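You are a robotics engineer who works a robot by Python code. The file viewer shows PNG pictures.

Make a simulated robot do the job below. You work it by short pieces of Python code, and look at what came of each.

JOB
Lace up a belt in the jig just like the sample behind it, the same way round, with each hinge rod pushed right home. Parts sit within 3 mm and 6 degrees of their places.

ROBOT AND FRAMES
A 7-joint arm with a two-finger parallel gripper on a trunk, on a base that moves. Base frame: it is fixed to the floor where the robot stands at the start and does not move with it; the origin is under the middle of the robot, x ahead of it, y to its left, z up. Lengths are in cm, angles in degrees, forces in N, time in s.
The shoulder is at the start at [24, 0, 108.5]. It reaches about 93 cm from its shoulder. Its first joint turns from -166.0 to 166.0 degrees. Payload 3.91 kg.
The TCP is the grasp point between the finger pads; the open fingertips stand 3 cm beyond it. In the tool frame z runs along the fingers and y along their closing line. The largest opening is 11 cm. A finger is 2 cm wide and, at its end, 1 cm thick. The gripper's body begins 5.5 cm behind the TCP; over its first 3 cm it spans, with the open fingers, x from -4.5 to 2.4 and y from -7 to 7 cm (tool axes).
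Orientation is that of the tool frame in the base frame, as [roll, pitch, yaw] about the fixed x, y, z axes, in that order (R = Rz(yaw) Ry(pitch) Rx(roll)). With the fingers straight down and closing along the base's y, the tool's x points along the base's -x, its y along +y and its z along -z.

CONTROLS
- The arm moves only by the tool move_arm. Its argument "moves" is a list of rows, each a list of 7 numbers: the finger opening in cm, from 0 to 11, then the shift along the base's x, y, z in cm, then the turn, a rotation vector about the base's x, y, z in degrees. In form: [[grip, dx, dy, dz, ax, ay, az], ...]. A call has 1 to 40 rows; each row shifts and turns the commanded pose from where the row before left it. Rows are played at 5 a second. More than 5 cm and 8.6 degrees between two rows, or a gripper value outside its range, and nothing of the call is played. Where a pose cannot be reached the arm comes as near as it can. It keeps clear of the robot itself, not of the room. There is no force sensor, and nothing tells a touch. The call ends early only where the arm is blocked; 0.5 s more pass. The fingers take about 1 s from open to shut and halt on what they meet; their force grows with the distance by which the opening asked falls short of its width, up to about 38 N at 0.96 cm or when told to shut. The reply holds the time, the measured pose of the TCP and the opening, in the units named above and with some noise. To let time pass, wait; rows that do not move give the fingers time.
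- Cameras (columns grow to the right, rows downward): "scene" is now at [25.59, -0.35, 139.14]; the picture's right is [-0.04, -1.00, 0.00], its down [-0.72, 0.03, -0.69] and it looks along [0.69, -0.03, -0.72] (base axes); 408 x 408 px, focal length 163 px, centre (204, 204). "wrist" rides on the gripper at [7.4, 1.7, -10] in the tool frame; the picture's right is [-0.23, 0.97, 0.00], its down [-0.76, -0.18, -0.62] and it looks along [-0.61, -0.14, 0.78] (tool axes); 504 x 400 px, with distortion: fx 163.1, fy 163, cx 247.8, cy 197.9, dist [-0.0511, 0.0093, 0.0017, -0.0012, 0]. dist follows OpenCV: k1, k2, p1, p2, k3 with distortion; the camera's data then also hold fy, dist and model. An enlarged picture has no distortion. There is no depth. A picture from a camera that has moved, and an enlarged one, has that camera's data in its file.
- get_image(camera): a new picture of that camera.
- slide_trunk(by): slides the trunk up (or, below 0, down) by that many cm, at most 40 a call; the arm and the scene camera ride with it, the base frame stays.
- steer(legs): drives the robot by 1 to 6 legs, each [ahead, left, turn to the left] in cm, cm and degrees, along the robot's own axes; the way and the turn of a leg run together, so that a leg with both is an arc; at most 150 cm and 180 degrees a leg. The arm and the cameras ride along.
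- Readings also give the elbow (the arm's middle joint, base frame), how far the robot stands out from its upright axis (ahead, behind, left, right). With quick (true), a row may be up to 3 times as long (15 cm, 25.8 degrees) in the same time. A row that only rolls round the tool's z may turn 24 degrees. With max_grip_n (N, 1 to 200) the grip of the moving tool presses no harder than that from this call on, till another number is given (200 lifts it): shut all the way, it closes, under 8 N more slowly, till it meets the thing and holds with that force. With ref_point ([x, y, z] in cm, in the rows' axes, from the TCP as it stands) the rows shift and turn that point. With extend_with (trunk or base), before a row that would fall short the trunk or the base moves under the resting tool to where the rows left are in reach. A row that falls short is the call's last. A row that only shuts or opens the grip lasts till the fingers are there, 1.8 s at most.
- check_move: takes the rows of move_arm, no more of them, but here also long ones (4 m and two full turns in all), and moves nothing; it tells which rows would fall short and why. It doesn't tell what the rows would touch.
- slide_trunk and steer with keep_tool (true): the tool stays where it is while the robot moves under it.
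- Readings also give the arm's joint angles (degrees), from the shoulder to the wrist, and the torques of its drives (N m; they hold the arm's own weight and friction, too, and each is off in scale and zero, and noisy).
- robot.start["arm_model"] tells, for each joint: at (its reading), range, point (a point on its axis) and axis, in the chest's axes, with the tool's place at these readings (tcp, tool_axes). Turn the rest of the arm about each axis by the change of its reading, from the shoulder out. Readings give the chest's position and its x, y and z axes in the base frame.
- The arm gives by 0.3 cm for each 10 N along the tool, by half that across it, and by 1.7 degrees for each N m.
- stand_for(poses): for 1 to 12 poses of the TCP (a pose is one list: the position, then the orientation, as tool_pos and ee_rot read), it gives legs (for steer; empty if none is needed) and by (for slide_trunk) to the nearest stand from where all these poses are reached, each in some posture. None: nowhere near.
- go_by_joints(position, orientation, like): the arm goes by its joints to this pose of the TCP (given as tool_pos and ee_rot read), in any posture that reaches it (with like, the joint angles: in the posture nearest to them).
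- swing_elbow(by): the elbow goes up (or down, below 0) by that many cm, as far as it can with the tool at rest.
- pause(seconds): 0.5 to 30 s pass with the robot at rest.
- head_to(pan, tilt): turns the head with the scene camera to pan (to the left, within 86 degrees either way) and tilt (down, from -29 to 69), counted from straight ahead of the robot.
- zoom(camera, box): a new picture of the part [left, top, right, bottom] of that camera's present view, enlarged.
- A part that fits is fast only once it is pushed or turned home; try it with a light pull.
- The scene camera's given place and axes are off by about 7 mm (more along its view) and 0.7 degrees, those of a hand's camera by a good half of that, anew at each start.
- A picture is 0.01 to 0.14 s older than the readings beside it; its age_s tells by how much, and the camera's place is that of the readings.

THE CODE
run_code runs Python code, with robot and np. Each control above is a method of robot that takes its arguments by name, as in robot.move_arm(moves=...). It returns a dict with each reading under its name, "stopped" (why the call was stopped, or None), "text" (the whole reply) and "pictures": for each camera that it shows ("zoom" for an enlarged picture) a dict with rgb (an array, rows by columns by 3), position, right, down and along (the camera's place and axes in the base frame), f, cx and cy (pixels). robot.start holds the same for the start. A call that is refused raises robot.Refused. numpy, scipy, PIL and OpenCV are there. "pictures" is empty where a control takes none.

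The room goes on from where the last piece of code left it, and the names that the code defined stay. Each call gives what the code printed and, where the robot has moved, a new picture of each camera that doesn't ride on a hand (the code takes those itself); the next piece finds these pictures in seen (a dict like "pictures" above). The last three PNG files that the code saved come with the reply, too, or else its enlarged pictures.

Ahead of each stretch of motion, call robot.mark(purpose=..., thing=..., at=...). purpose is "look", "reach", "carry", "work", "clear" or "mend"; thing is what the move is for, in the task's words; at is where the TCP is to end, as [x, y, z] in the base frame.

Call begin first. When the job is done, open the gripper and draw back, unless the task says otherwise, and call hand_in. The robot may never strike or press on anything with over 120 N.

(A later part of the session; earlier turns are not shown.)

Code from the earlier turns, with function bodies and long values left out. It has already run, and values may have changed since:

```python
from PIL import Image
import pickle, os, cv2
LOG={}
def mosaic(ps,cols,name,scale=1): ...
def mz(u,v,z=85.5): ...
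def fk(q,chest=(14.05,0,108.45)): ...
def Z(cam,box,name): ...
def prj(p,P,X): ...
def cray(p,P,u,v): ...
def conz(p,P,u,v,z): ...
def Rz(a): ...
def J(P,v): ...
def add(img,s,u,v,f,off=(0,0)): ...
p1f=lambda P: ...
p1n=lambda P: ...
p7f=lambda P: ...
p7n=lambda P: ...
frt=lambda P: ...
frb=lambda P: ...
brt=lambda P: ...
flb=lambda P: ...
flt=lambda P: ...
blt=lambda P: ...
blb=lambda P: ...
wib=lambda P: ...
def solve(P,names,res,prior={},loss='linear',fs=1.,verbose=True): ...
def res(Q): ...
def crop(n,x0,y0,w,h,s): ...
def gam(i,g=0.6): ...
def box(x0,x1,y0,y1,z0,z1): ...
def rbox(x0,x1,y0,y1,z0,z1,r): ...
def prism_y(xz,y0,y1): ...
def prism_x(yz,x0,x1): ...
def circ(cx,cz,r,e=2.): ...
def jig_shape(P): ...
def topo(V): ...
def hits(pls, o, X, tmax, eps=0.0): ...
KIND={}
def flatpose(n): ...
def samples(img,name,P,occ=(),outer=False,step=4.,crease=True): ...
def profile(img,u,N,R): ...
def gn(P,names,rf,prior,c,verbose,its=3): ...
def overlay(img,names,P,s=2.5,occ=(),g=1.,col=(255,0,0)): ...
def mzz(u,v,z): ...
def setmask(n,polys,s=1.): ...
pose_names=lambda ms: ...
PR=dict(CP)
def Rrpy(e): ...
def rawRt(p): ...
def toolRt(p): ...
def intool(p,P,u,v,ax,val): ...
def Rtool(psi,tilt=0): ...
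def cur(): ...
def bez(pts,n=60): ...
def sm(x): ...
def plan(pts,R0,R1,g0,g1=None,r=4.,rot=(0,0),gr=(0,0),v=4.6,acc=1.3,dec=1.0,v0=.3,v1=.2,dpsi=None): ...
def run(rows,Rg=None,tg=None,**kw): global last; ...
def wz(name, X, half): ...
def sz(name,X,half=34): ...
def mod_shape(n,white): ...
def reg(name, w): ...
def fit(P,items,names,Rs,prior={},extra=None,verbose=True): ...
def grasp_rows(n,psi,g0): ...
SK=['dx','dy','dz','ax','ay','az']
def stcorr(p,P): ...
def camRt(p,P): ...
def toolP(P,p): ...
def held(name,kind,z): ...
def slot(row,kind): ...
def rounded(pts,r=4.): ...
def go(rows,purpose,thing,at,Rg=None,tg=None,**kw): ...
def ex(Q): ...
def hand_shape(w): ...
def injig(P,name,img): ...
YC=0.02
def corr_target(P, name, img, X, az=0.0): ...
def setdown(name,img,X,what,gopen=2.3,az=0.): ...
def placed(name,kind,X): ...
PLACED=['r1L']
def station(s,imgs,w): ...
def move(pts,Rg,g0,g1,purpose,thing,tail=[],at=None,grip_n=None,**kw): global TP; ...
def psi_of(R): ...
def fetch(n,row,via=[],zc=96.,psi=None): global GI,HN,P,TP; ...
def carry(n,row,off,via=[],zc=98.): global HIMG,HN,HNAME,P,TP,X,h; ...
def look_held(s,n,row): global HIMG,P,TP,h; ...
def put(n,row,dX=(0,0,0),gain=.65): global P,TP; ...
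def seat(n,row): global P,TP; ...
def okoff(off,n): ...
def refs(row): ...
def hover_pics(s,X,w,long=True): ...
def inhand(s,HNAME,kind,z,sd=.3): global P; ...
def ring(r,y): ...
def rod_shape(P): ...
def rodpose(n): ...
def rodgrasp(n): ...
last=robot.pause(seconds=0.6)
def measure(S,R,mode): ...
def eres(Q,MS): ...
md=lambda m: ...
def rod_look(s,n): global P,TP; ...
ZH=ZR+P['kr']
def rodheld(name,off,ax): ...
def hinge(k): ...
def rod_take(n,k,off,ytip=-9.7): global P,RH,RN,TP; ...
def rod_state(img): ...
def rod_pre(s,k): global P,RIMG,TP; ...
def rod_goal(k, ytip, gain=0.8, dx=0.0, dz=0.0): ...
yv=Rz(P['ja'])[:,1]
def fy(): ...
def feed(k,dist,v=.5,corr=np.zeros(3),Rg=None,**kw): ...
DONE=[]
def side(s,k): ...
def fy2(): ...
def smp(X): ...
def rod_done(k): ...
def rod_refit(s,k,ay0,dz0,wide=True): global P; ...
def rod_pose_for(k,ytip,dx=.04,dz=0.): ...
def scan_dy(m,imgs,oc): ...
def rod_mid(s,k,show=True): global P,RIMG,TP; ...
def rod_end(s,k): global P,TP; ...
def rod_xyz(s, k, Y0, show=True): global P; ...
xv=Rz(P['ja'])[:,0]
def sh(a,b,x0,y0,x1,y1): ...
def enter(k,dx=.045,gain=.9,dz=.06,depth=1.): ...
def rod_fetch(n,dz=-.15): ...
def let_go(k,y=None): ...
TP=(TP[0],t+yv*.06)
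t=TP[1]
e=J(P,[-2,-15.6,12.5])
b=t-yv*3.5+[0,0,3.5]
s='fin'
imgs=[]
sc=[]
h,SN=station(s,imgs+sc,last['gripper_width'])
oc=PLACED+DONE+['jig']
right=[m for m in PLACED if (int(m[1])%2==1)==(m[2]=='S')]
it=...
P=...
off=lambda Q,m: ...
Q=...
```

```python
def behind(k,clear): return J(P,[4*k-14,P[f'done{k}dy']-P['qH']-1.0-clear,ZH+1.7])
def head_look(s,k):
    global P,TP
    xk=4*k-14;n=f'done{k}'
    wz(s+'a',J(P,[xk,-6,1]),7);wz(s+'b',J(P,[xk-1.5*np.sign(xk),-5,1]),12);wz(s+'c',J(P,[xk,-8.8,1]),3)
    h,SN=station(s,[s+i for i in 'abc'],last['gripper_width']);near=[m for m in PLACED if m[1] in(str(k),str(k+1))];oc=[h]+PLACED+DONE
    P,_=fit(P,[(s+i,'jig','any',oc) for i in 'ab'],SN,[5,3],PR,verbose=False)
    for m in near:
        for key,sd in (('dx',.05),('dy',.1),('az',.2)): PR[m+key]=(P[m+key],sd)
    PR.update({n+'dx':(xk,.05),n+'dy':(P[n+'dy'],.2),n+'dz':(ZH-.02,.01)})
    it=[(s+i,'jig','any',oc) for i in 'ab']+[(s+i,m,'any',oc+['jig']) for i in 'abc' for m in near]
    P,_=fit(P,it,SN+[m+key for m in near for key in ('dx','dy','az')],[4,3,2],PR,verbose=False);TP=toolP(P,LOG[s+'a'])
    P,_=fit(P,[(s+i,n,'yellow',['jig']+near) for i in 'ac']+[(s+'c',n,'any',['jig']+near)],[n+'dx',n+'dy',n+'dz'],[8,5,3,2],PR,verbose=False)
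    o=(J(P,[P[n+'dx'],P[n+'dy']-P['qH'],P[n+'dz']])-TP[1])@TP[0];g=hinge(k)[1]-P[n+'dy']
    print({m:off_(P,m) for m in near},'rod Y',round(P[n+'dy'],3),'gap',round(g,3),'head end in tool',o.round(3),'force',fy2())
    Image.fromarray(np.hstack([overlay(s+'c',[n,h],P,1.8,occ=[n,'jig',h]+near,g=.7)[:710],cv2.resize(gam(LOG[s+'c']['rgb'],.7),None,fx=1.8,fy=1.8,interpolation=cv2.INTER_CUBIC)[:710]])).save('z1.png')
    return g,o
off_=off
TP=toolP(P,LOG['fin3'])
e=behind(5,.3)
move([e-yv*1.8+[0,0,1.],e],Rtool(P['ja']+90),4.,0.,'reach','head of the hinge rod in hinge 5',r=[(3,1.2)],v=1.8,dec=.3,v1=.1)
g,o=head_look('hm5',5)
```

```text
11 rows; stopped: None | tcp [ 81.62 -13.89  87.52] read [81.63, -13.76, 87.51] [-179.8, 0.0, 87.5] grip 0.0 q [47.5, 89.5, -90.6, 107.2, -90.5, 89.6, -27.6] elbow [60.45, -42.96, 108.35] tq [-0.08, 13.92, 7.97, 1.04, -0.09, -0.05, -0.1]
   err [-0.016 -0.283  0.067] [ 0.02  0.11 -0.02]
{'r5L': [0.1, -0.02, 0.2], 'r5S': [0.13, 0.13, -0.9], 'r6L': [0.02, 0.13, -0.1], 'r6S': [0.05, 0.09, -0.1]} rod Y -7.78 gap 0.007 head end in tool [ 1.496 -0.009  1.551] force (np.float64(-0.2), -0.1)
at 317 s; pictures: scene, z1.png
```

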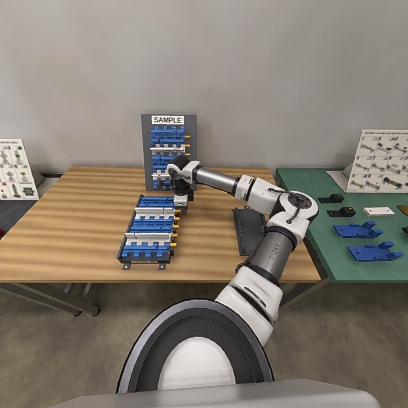

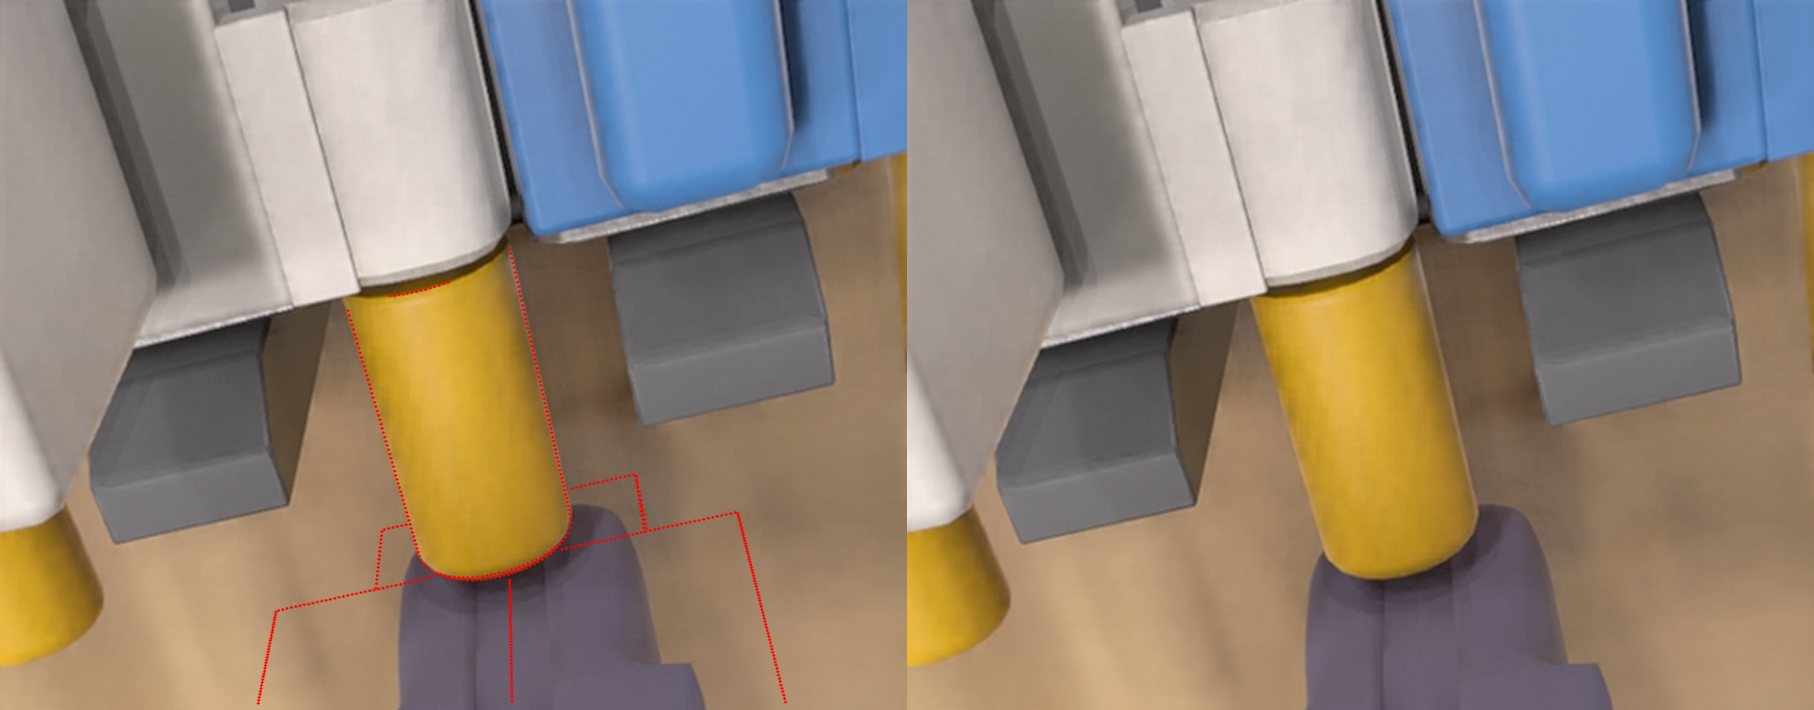

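```python
for m in ['r5L','r5S','r6L','r6S']:
    for key in ('dx','dy','az'): P[m+key]=Q[m+key]
P['done5dy']=-7.82
s='hm5';k=5;xk=6;n='done5';near=['r5L','r5S','r6L','r6S'];h=reg('hm5a',last['gripper_width']);SN=[s+x for x in SK];oc=[h]+PLACED+DONE
for x in SN: P[x]=0.;PR[x]=(0.,.12)
P,_=fit(P,[(s+i,'jig','any',oc) for i in 'ab']+[(s+i,m,'any',oc+['jig']) for i in 'ab' for m in near+['r4L','r7S']],SN,[8,6,4,3],PR)
for m in near:
    for key,sd in (('dx',.04),('dy',.1),('az',.2)): PR[m+key]=(P[m+key],sd)
P,_=fit(P,[(s+i,'jig','any',oc) for i in 'abc']+[(s+i,m,'any',oc+['jig']) for i in 'abc' for m in near],SN+[m+key for m in near for key in ('dx','dy','az')],[4,3,2],PR,verbose=False);TP=toolP(P,LOG[s+'a'])
PR.update({n+'dx':(xk,.05),n+'dy':(P[n+'dy'],.2),n+'dz':(ZH-.02,.01)})
P,_=fit(P,[(s+i,n,'yellow',['jig']+near) for i in 'ac']+[(s+'c',n,'any',['jig']+near)],[n+'dx',n+'dy',n+'dz'],[8,5,3,2],PR,verbose=False)
o=(J(P,[P[n+'dx'],P[n+'dy']-P['qH'],P[n+'dz']])-TP[1])@TP[0]
print(np.round([P[x] for x in SN],2),{m:off_(P,m) for m in near},'rod',np.round([P[n+'dx']-6,P[n+'dy'],P[n+'dz']-ZH],3),'gap',round(hinge(5)[1]-P[n+'dy'],3),o.round(2))
Image.fromarray(np.hstack([overlay(s+'a',[n,'jig']+near,P,1.8,occ=[n,'jig']+PLACED,g=.7)[:710],overlay(s+'c',[n,'jig']+near,P,1.8,occ=[n,'jig']+near,g=.7)[:710]])).save('z1.png')
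```

```text
n=5329 med=0.59 hm5dx=-0.015(0.002) hm5dy=0.201(0.001) hm5dz=-0.014(0.006) hm5ax=0.325(0.046) hm5ay=-0.095(0.025) hm5az=-0.041(0.012)
[ 0.03  0.19 -0.09 -0.03  0.11 -0.09] {'r5L': [0.05, 0.03, 0.0], 'r5S': [0.04, 0.17, -0.9], 'r6L': [-0.02, 0.15, -0.2], 'r6S': [-0.01, 0.09, -0.1]} rod [-0.01  -7.793  0.008] gap 0.063 [ 1.45 -0.02  1.67]
at 317 s; pictures: z1.png
```

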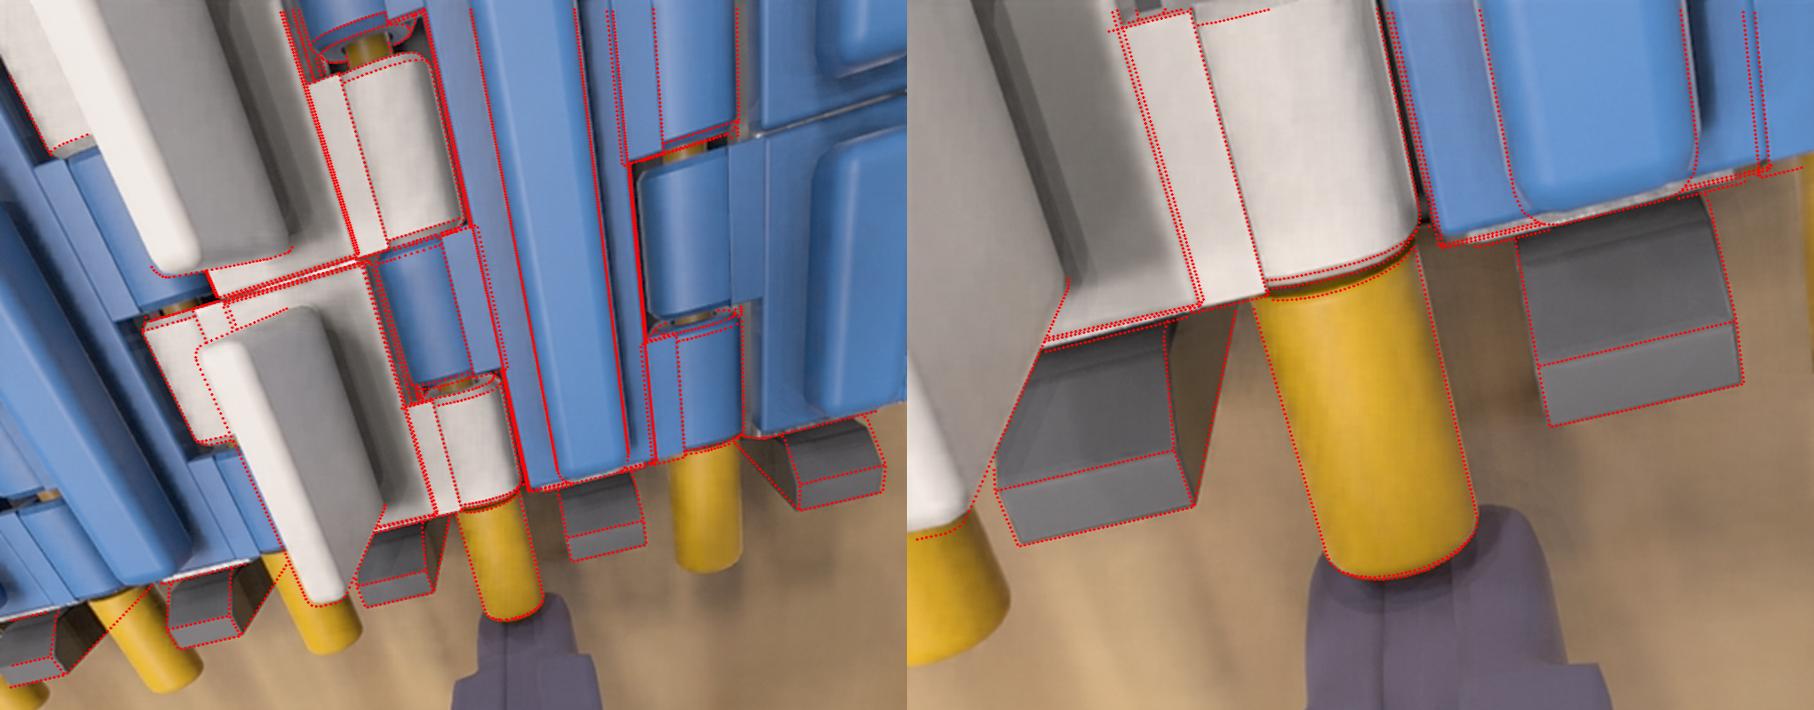

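```python
def head_look(s,k):
    global P,TP
    xk=4*k-14;n=f'done{k}'
    wz(s+'a',J(P,[xk,-6,1]),7);wz(s+'b',J(P,[xk-1.5*np.sign(xk),-5,1]),12);wz(s+'c',J(P,[xk,-8.8,1]),3)
    h,SN=station(s,[s+i for i in 'abc'],last['gripper_width']);near=[m for m in PLACED if m[1] in(str(k),str(k+1))];oc=[h]+PLACED+DONE
    rf=[m for m in right if abs(int(m[1])-k-.5)<2]
    for x in SN: PR[x]=(PR[x][0],.12)
    P,_=fit(P,[(s+i,'jig','any',oc) for i in 'ab']+[(s+i,m,'any',oc+['jig']) for i in 'ab' for m in set(near+rf)],SN,[8,6,4,3],PR,verbose=False)
    for m in near:
        for key,sd in (('dx',.04),('dy',.1),('az',.2)): PR[m+key]=(P[m+key],sd)
    P,_=fit(P,[(s+i,'jig','any',oc) for i in 'abc']+[(s+i,m,'any',oc+['jig']) for i in 'abc' for m in near],SN+[m+key for m in near for key in ('dx','dy','az')],[4,3,2],PR,verbose=False);TP=toolP(P,LOG[s+'a'])
    PR.update({n+'dx':(xk,.05),n+'dy':(P[n+'dy'],.2),n+'dz':(ZH-.02,.01)})
    P,_=fit(P,[(s+i,n,'yellow',['jig']+near) for i in 'ac']+[(s+'c',n,'any',['jig']+near)],[n+'dx',n+'dy',n+'dz'],[8,5,3,2],PR,verbose=False)
    o=(J(P,[P[n+'dx'],P[n+'dy']-P['qH'],P[n+'dz']])-TP[1])@TP[0];g=hinge(k)[1]-P[n+'dy']
    print({m:off_(P,m) for m in near},'rod Y',round(P[n+'dy'],3),'gap',round(g,3),'head end in tool',o.round(3),'force',fy2())
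    Image.fromarray(np.hstack([overlay(s+'c',[n,'jig']+near,P,1.8,occ=[n,'jig']+near,g=.7)[:710],cv2.resize(gam(LOG[s+'c']['rgb'],.7),None,fx=1.8,fy=1.8,interpolation=cv2.INTER_CUBIC)[:710]])).save('z1.png')
    return g,o
move([TP[1]+yv*.49],TP[0],0,0,'work','hinge rod in hinge 5 (press home)',v=.2,acc=.2,dec=.2,v0=.15,v1=.1)
g,o=head_look('hm5b',5)
```

```text
3 rows; stopped: None | tcp [ 81.66 -13.19  87.44] read [81.61, -13.16, 87.41] [-179.8, 0.0, 87.4] grip 0.0 q [46.9, 89.5, -90.7, 107.0, -90.5, 89.6, -27.1] elbow [60.78, -42.81, 108.71] tq [-0.3, 14.7, 7.79, 0.5, -0.07, -0.04, -0.09]
   err [-0.008  0.015  0.011] [-0.11 -0.07  0.08]
{'r5L': [0.02, 0.07, 0.1], 'r5S': [0.04, 0.23, -0.2], 'r6L': [-0.01, 0.21, -0.2], 'r6S': [-0.01, 0.09, -0.1]} rod Y -7.639 gap -0.034 head end in tool [ 1.077 -0.023  1.725] force (np.float64(-0.6), -0.0)
at 318 s; pictures: scene, z1.png
```

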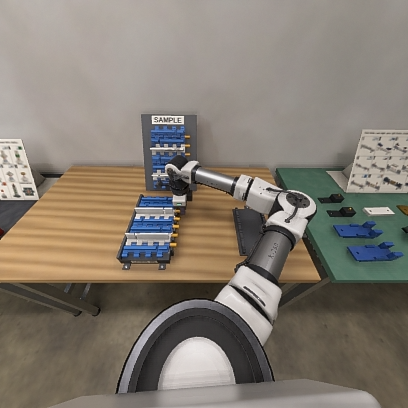

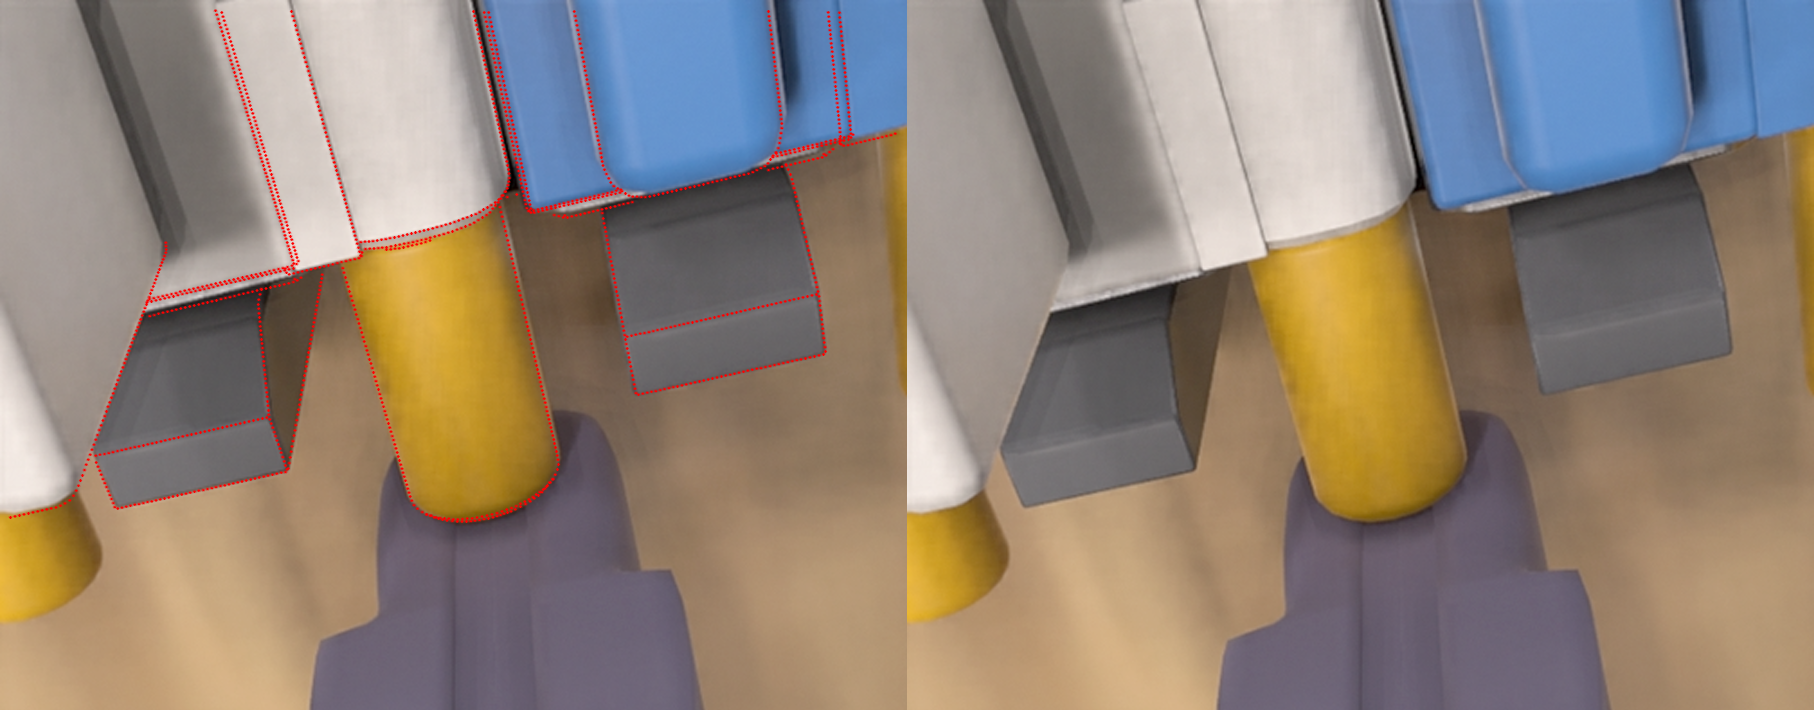

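```python
P['done3dy']=-7.81
e=behind(3,.33);t=TP[1]
move([t-yv*1.1,e-yv*.9,e],TP[0],0,0,'reach','head of the hinge rod in hinge 3',r=[(.8,2),(2,.7)],v=1.5,dec=.3,v1=.1)
g,o=head_look('hm3',3)
```

```text
9 rows; stopped: None | tcp [ 73.56 -13.33  87.39] read [73.64, -13.23, 87.48] [-179.8, 0.0, 87.4] grip 0.0 q [53.6, 89.9, -91.1, 123.1, -90.5, 89.2, -17.8] elbow [57.95, -45.84, 108.7] tq [-0.37, 12.79, 7.85, 0.66, -0.03, 0.01, -0.1]
   err [-0.091 -0.085 -0.065] [-0.13  0.11  0.04]
{'r3L': [0.06, 0.05, 0.1], 'r3S': [0.03, 0.16, -1.5], 'r4L': [0.01, 0.17, -0.1], 'r4S': [0.06, 0.08, 0.2]} rod Y -7.793 gap 0.051 head end in tool [1.374 0.074 1.686] force (np.float64(-0.9), 0.2)
at 320 s; pictures: scene, z1.png
```

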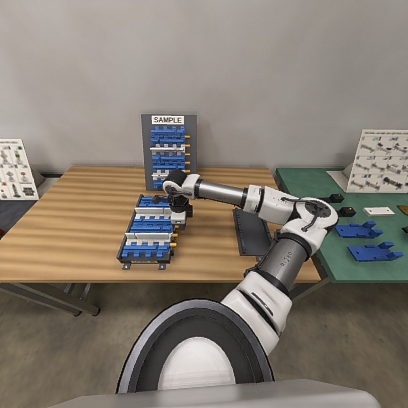

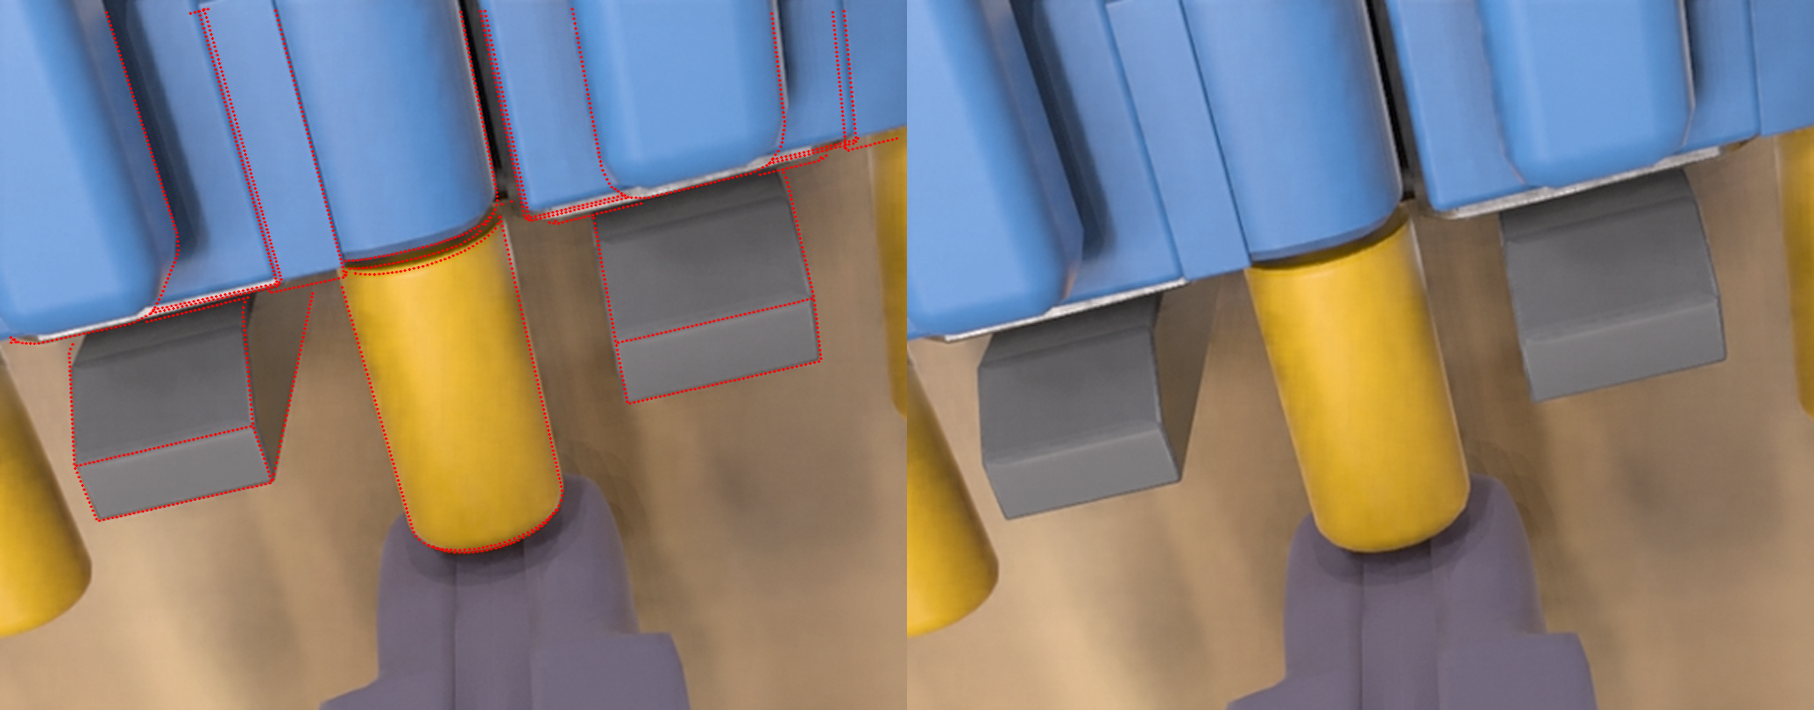

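```python
move([TP[1]+yv*.365],TP[0],0,0,'work','hinge rod in hinge 3 (press home)',v=.2,acc=.2,dec=.2,v0=.15,v1=.1)
g,o=head_look('hm3b',3)
```

```text
2 rows; stopped: None | tcp [ 73.63 -12.94  87.65] read [73.75, -12.89, 87.54] [-179.8, 0.0, 87.4] grip 0.0 q [53.1, 90.0, -91.0, 123.0, -90.3, 89.2, -17.3] elbow [58.38, -45.74, 108.77] tq [-0.44, 12.65, 7.73, 0.69, 0.01, 0.05, -0.16]
   err [-0.011 -0.029  0.209] [-0.01 -0.36  0.08]
{'r3L': [0.06, 0.06, 0.0], 'r3S': [0.02, 0.2, -1.0], 'r4L': [0.02, 0.2, -0.1], 'r4S': [0.06, 0.08, 0.2]} rod Y -7.697 gap -0.011 head end in tool [1.093 0.078 1.818] force (np.float64(-1.1), 0.4)
at 321 s; pictures: scene, z1.png
```

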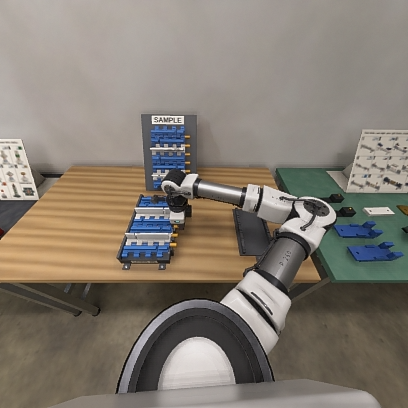

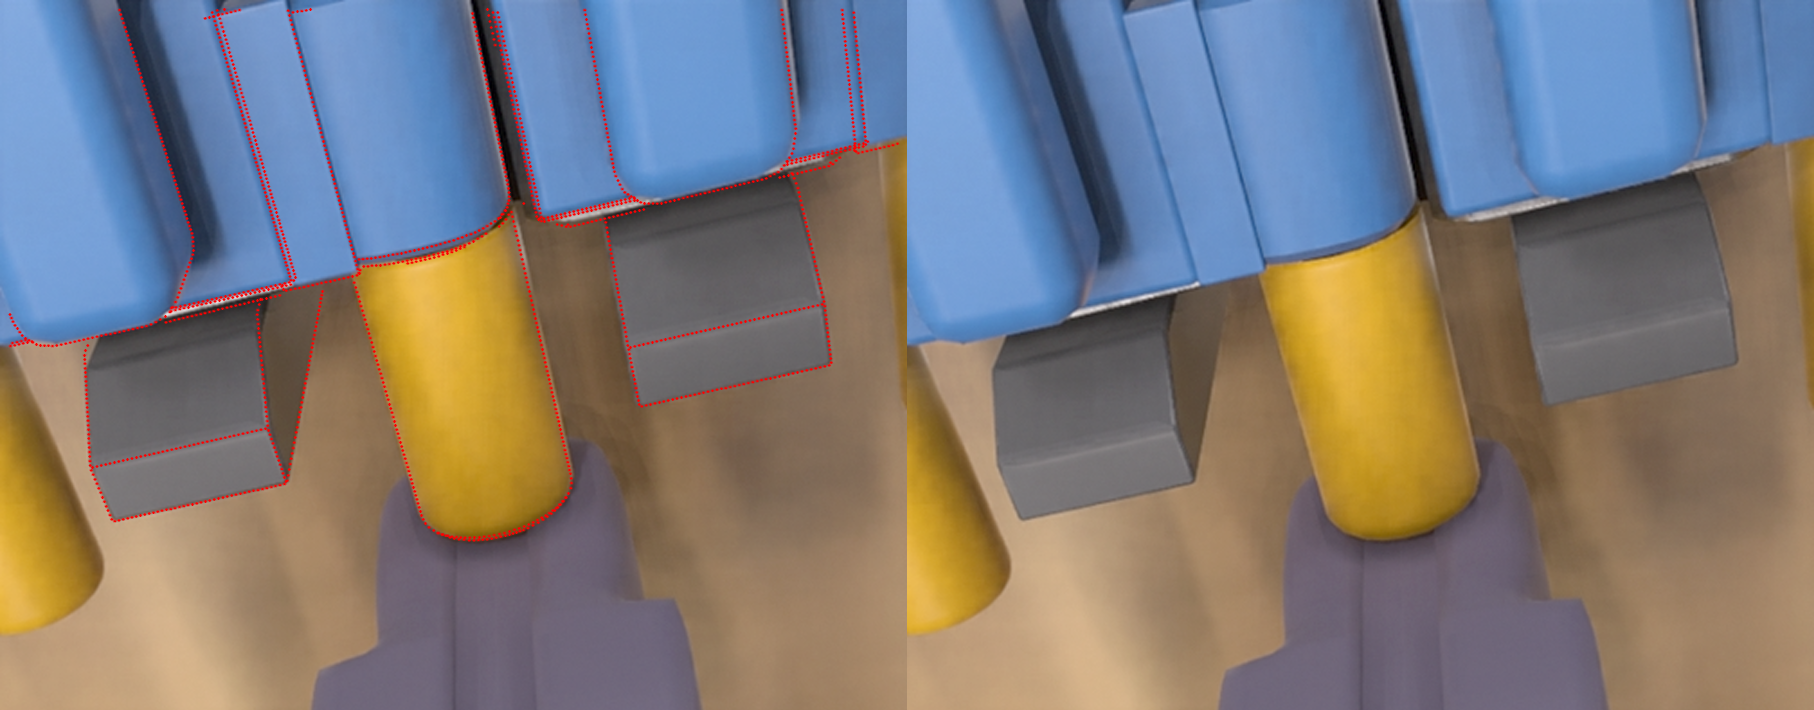

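```python
t=TP[1];e=J(P,[-1,-16.2,15.])
move([t-yv*1.6,t-yv*3.8+[0,0,4.],e],TP[0],0,8.,'clear','laced belt',r=[(.9,1.5),3],v=2.,dec=.4,v1=.1)
s='end';imgs=[]
for k in range(1,7): wz(f'end{k}',J(P,[4*k-14,-7.5,1]),5);imgs.append(f'end{k}')
sc=[]
for i,(X,Y) in enumerate(((-7,0),(6,0))): sz(f'ends{i}',J(P,[X,Y,1]));sc.append(f'ends{i}')
h,SN=station(s,imgs+sc,last['gripper_width']);oc=PLACED+DONE+['jig']
for x in SN: PR[x]=(PR[x][0],.12)
P,_=fit(P,[(i,'jig','any',PLACED+DONE) for i in imgs]+[(i,m,'any',oc) for i in imgs for m in right],SN,[8,6,4,3],PR,verbose=False)
for m in PLACED:
    for key,sd in (('dx',.05),('dy',.15),('az',.3)): PR[m+key]=(P[m+key],sd)
for n in DONE:
    k=int(n[-1]);PR.update({n+'dx':(4*k-14,.06),n+'dy':(-7.72,.2),n+'dz':(ZH-.02,.03)});P[n+'dz']=ZH-.02
it=[(i,'jig','any',PLACED+DONE) for i in imgs]+[(i,m,'any',oc) for i in imgs for m in right]+[(i,n,'yellow',oc) for i in imgs for n in DONE]
P,MS=fit(P,it,SN+[m+key for m in right for key in('dx','dy','az')]+[n+key for n in DONE for key in ('dx','dy','dz')],[4,3,2,2],PR,verbose=False)
print('wrist',{m:off_(P,m) for m in right})
for k in range(1,7):
    n=f'done{k}';print(k,'rod',np.round([P[n+'dx']-(4*k-14),P[n+'dy'],P[n+'dz']-ZH],2),'from nominal',round(P[n+'dy']-(-7-P['kw']+YC),2),'gap',round(hinge(k)[1]-P[n+'dy'],2))
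Q=dict(P);Q,_=fit(Q,[(i,'jig','any',PLACED+DONE+[h]) for i in sc],['jx','jy'],[3,2],verbose=False)
Q,_=fit(Q,[(i,m,'any',oc+[h]) for i in sc for m in PLACED]+[(i,n,'yellow',oc+[h]) for i in sc for n in DONE],[m+key for m in PLACED for key in('dx','dy','az')]+[n+'dy' for n in DONE],[3,2,2],PR,verbose=False)
print('scene',{m:off_(Q,m) for m in PLACED},[round(Q[f'done{k}dy'],2) for k in range(1,7)])
mosaic([cv2.resize(gam(LOG[i]['rgb'],.7),None,fx=1.25,fy=1.25,interpolation=cv2.INTER_CUBIC) for i in imgs],3,'z1.png')
sz('endall',J(P,[-1,-1,1]),46)
mosaic([cv2.resize(gam(LOG[i]['rgb'],.8),(880,880),interpolation=cv2.INTER_CUBIC) for i in ('endall','B0')],2,'z2.png')
```

```text
11 rows; stopped: None | tcp [ 74.32 -18.01  99.77] read [74.53, -17.87, 99.84] [-180.0, 0.1, 87.5] grip 7.93 q [59.3, 98.2, -76.0, 119.1, -75.9, 98.1, -25.5] elbow [54.83, -47.83, 114.34] tq [0.36, 12.67, 7.74, -0.79, 0.01, 0.11, -0.08]
   err [-0.117 -0.034 -0.199] [-0.23 -0.23  0.18]
wrist {'r1S': [0.01, 0.18, -0.1], 'r2L': [0.04, 0.19, 0.1], 'r3S': [0.03, 0.17, -0.9], 'r4L': [0.02, 0.19, 0.0], 'r5S': [0.0, 0.2, -0.1], 'r6L': [-0.04, 0.19, 0.0], 'r7S': [-0.02, 0.17, -0.3]}
1 rod [ 0.02 -7.79  0.  ] from nominal 0.11 gap 0.07
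2 rod [ 0.05 -7.73  0.02] from nominal 0.17 gap 0.02
3 rod [ 0.05 -7.78 -0.04] from nominal 0.12 gap 0.05
4 rod [-0.03 -7.77 -0.03] from nominal 0.13 gap 0.05
5 rod [-0.04 -7.72 -0.03] from nominal 0.19 gap 0.01
6 rod [-0.02 -7.76 -0.04] from nominal 0.15 gap 0.05
scene {'r1L': [-0.03, 0.07, 0.1], 'r1S': [-0.08, 0.18, 0.2], 'r2L': [-0.03, 0.19, -0.0], 'r2S': [-0.03, 0.09, -0.0], 'r3L': [-0.02, 0.07, 0.0], 'r3S': [-0.04, 0.16, -1.0], 'r4L': [-0.01, 0.18, -0.1], 'r4S': [0.01, 0.09, 0.1], 'r5L': [-0.0, 0.08, -0.1], 'r5S': [-0.0, 0.18, -0.2], 'r6L': [-0.01, 0.18, -0.4], 'r6S': [-0.01, 0.09, -0.1], 'r7L': [0.0, 0.06, -0.2], 'r7S': [-0.06, 0.15, -0.2]} [-7.72, -7.67, -7.69, -7.69, -7.64, -7.69]
at 323 s; pictures: scene, z1.png, z2.png
```

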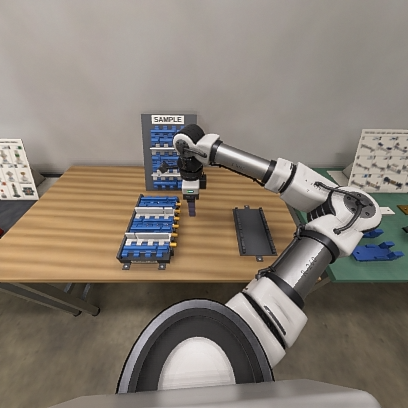

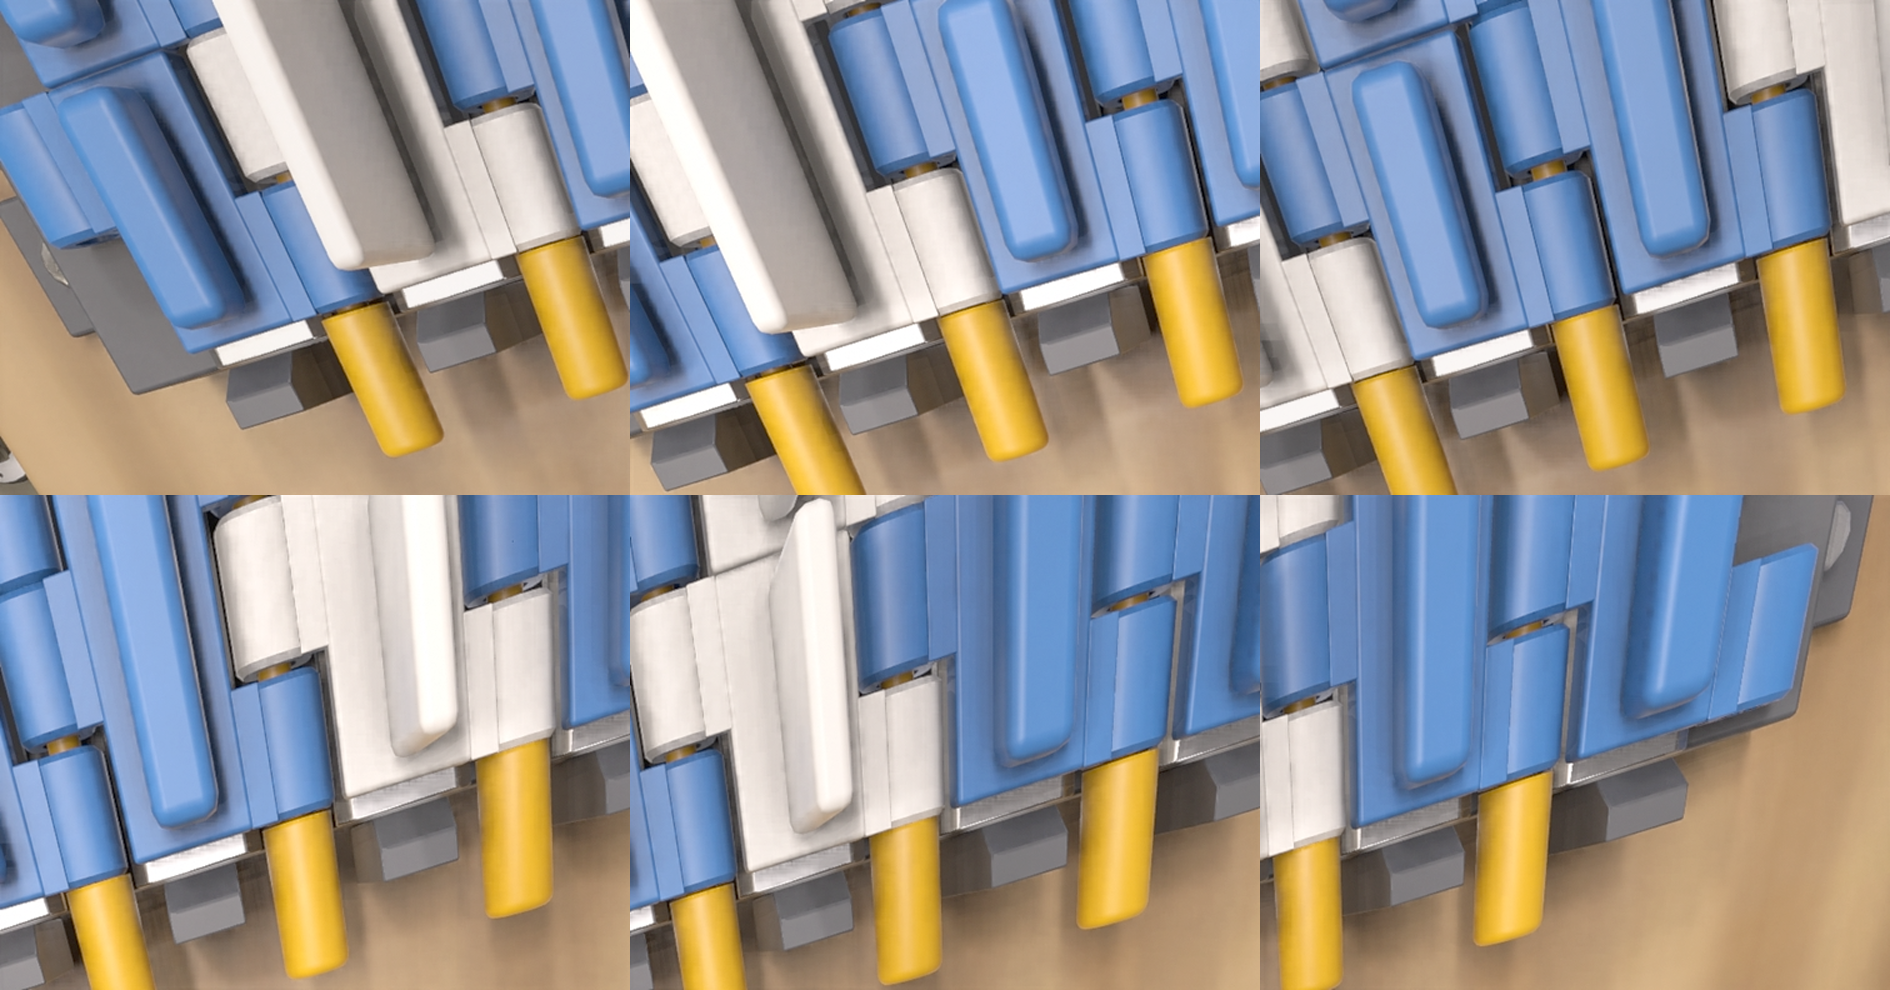

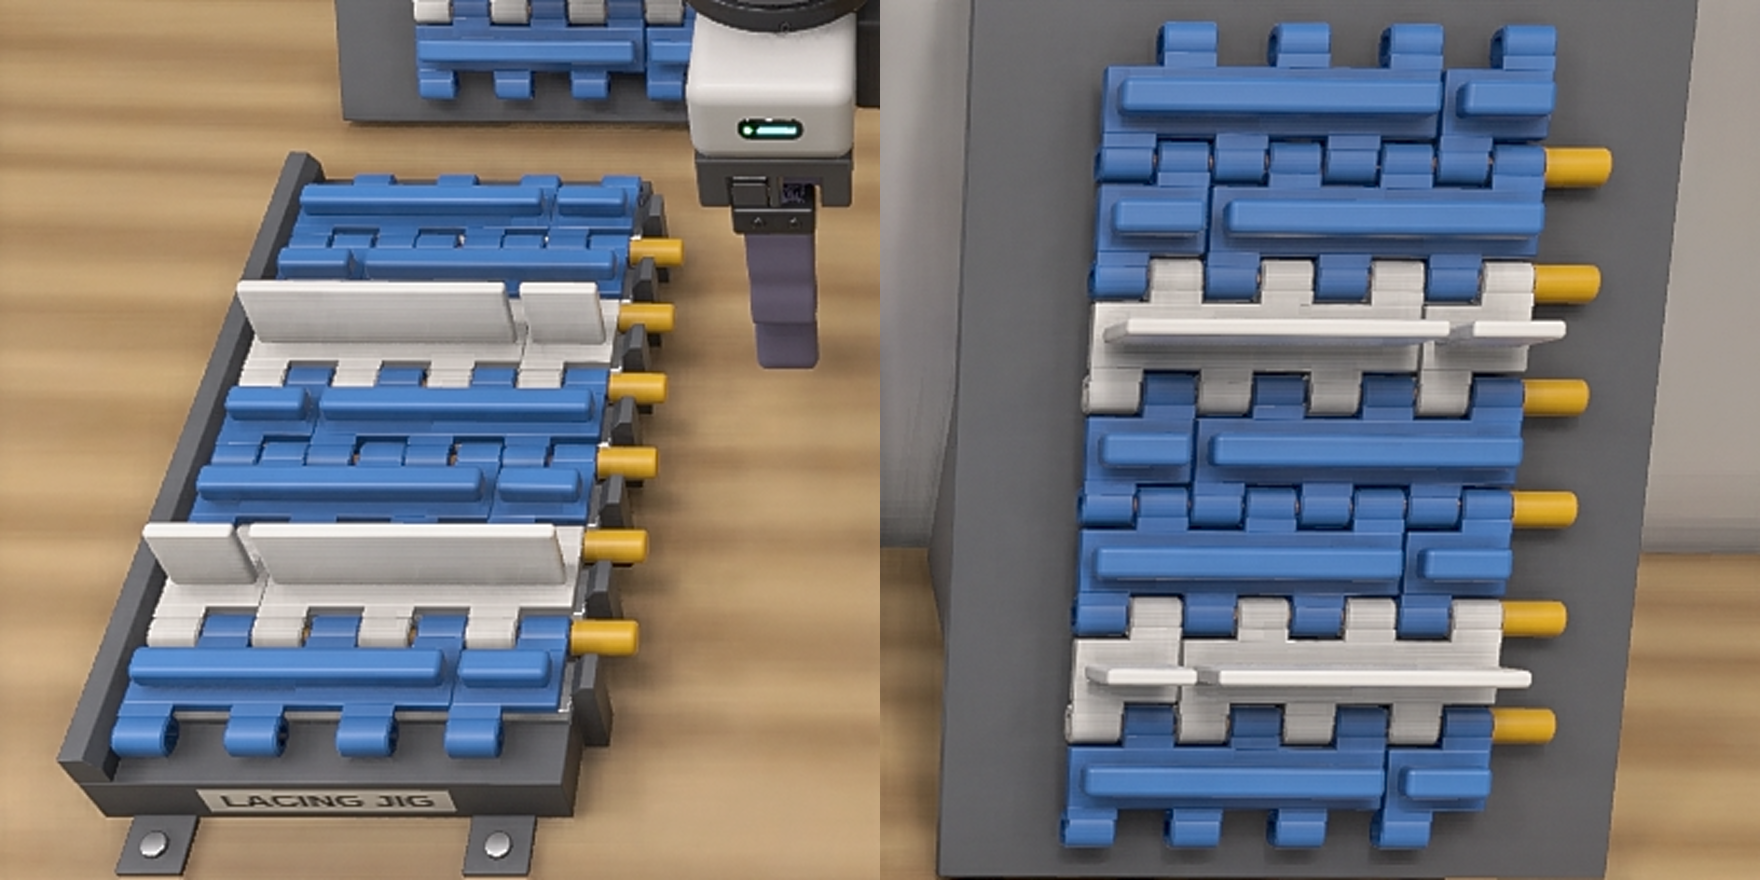

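Request:
hand_in()

```text
Handed in.
```

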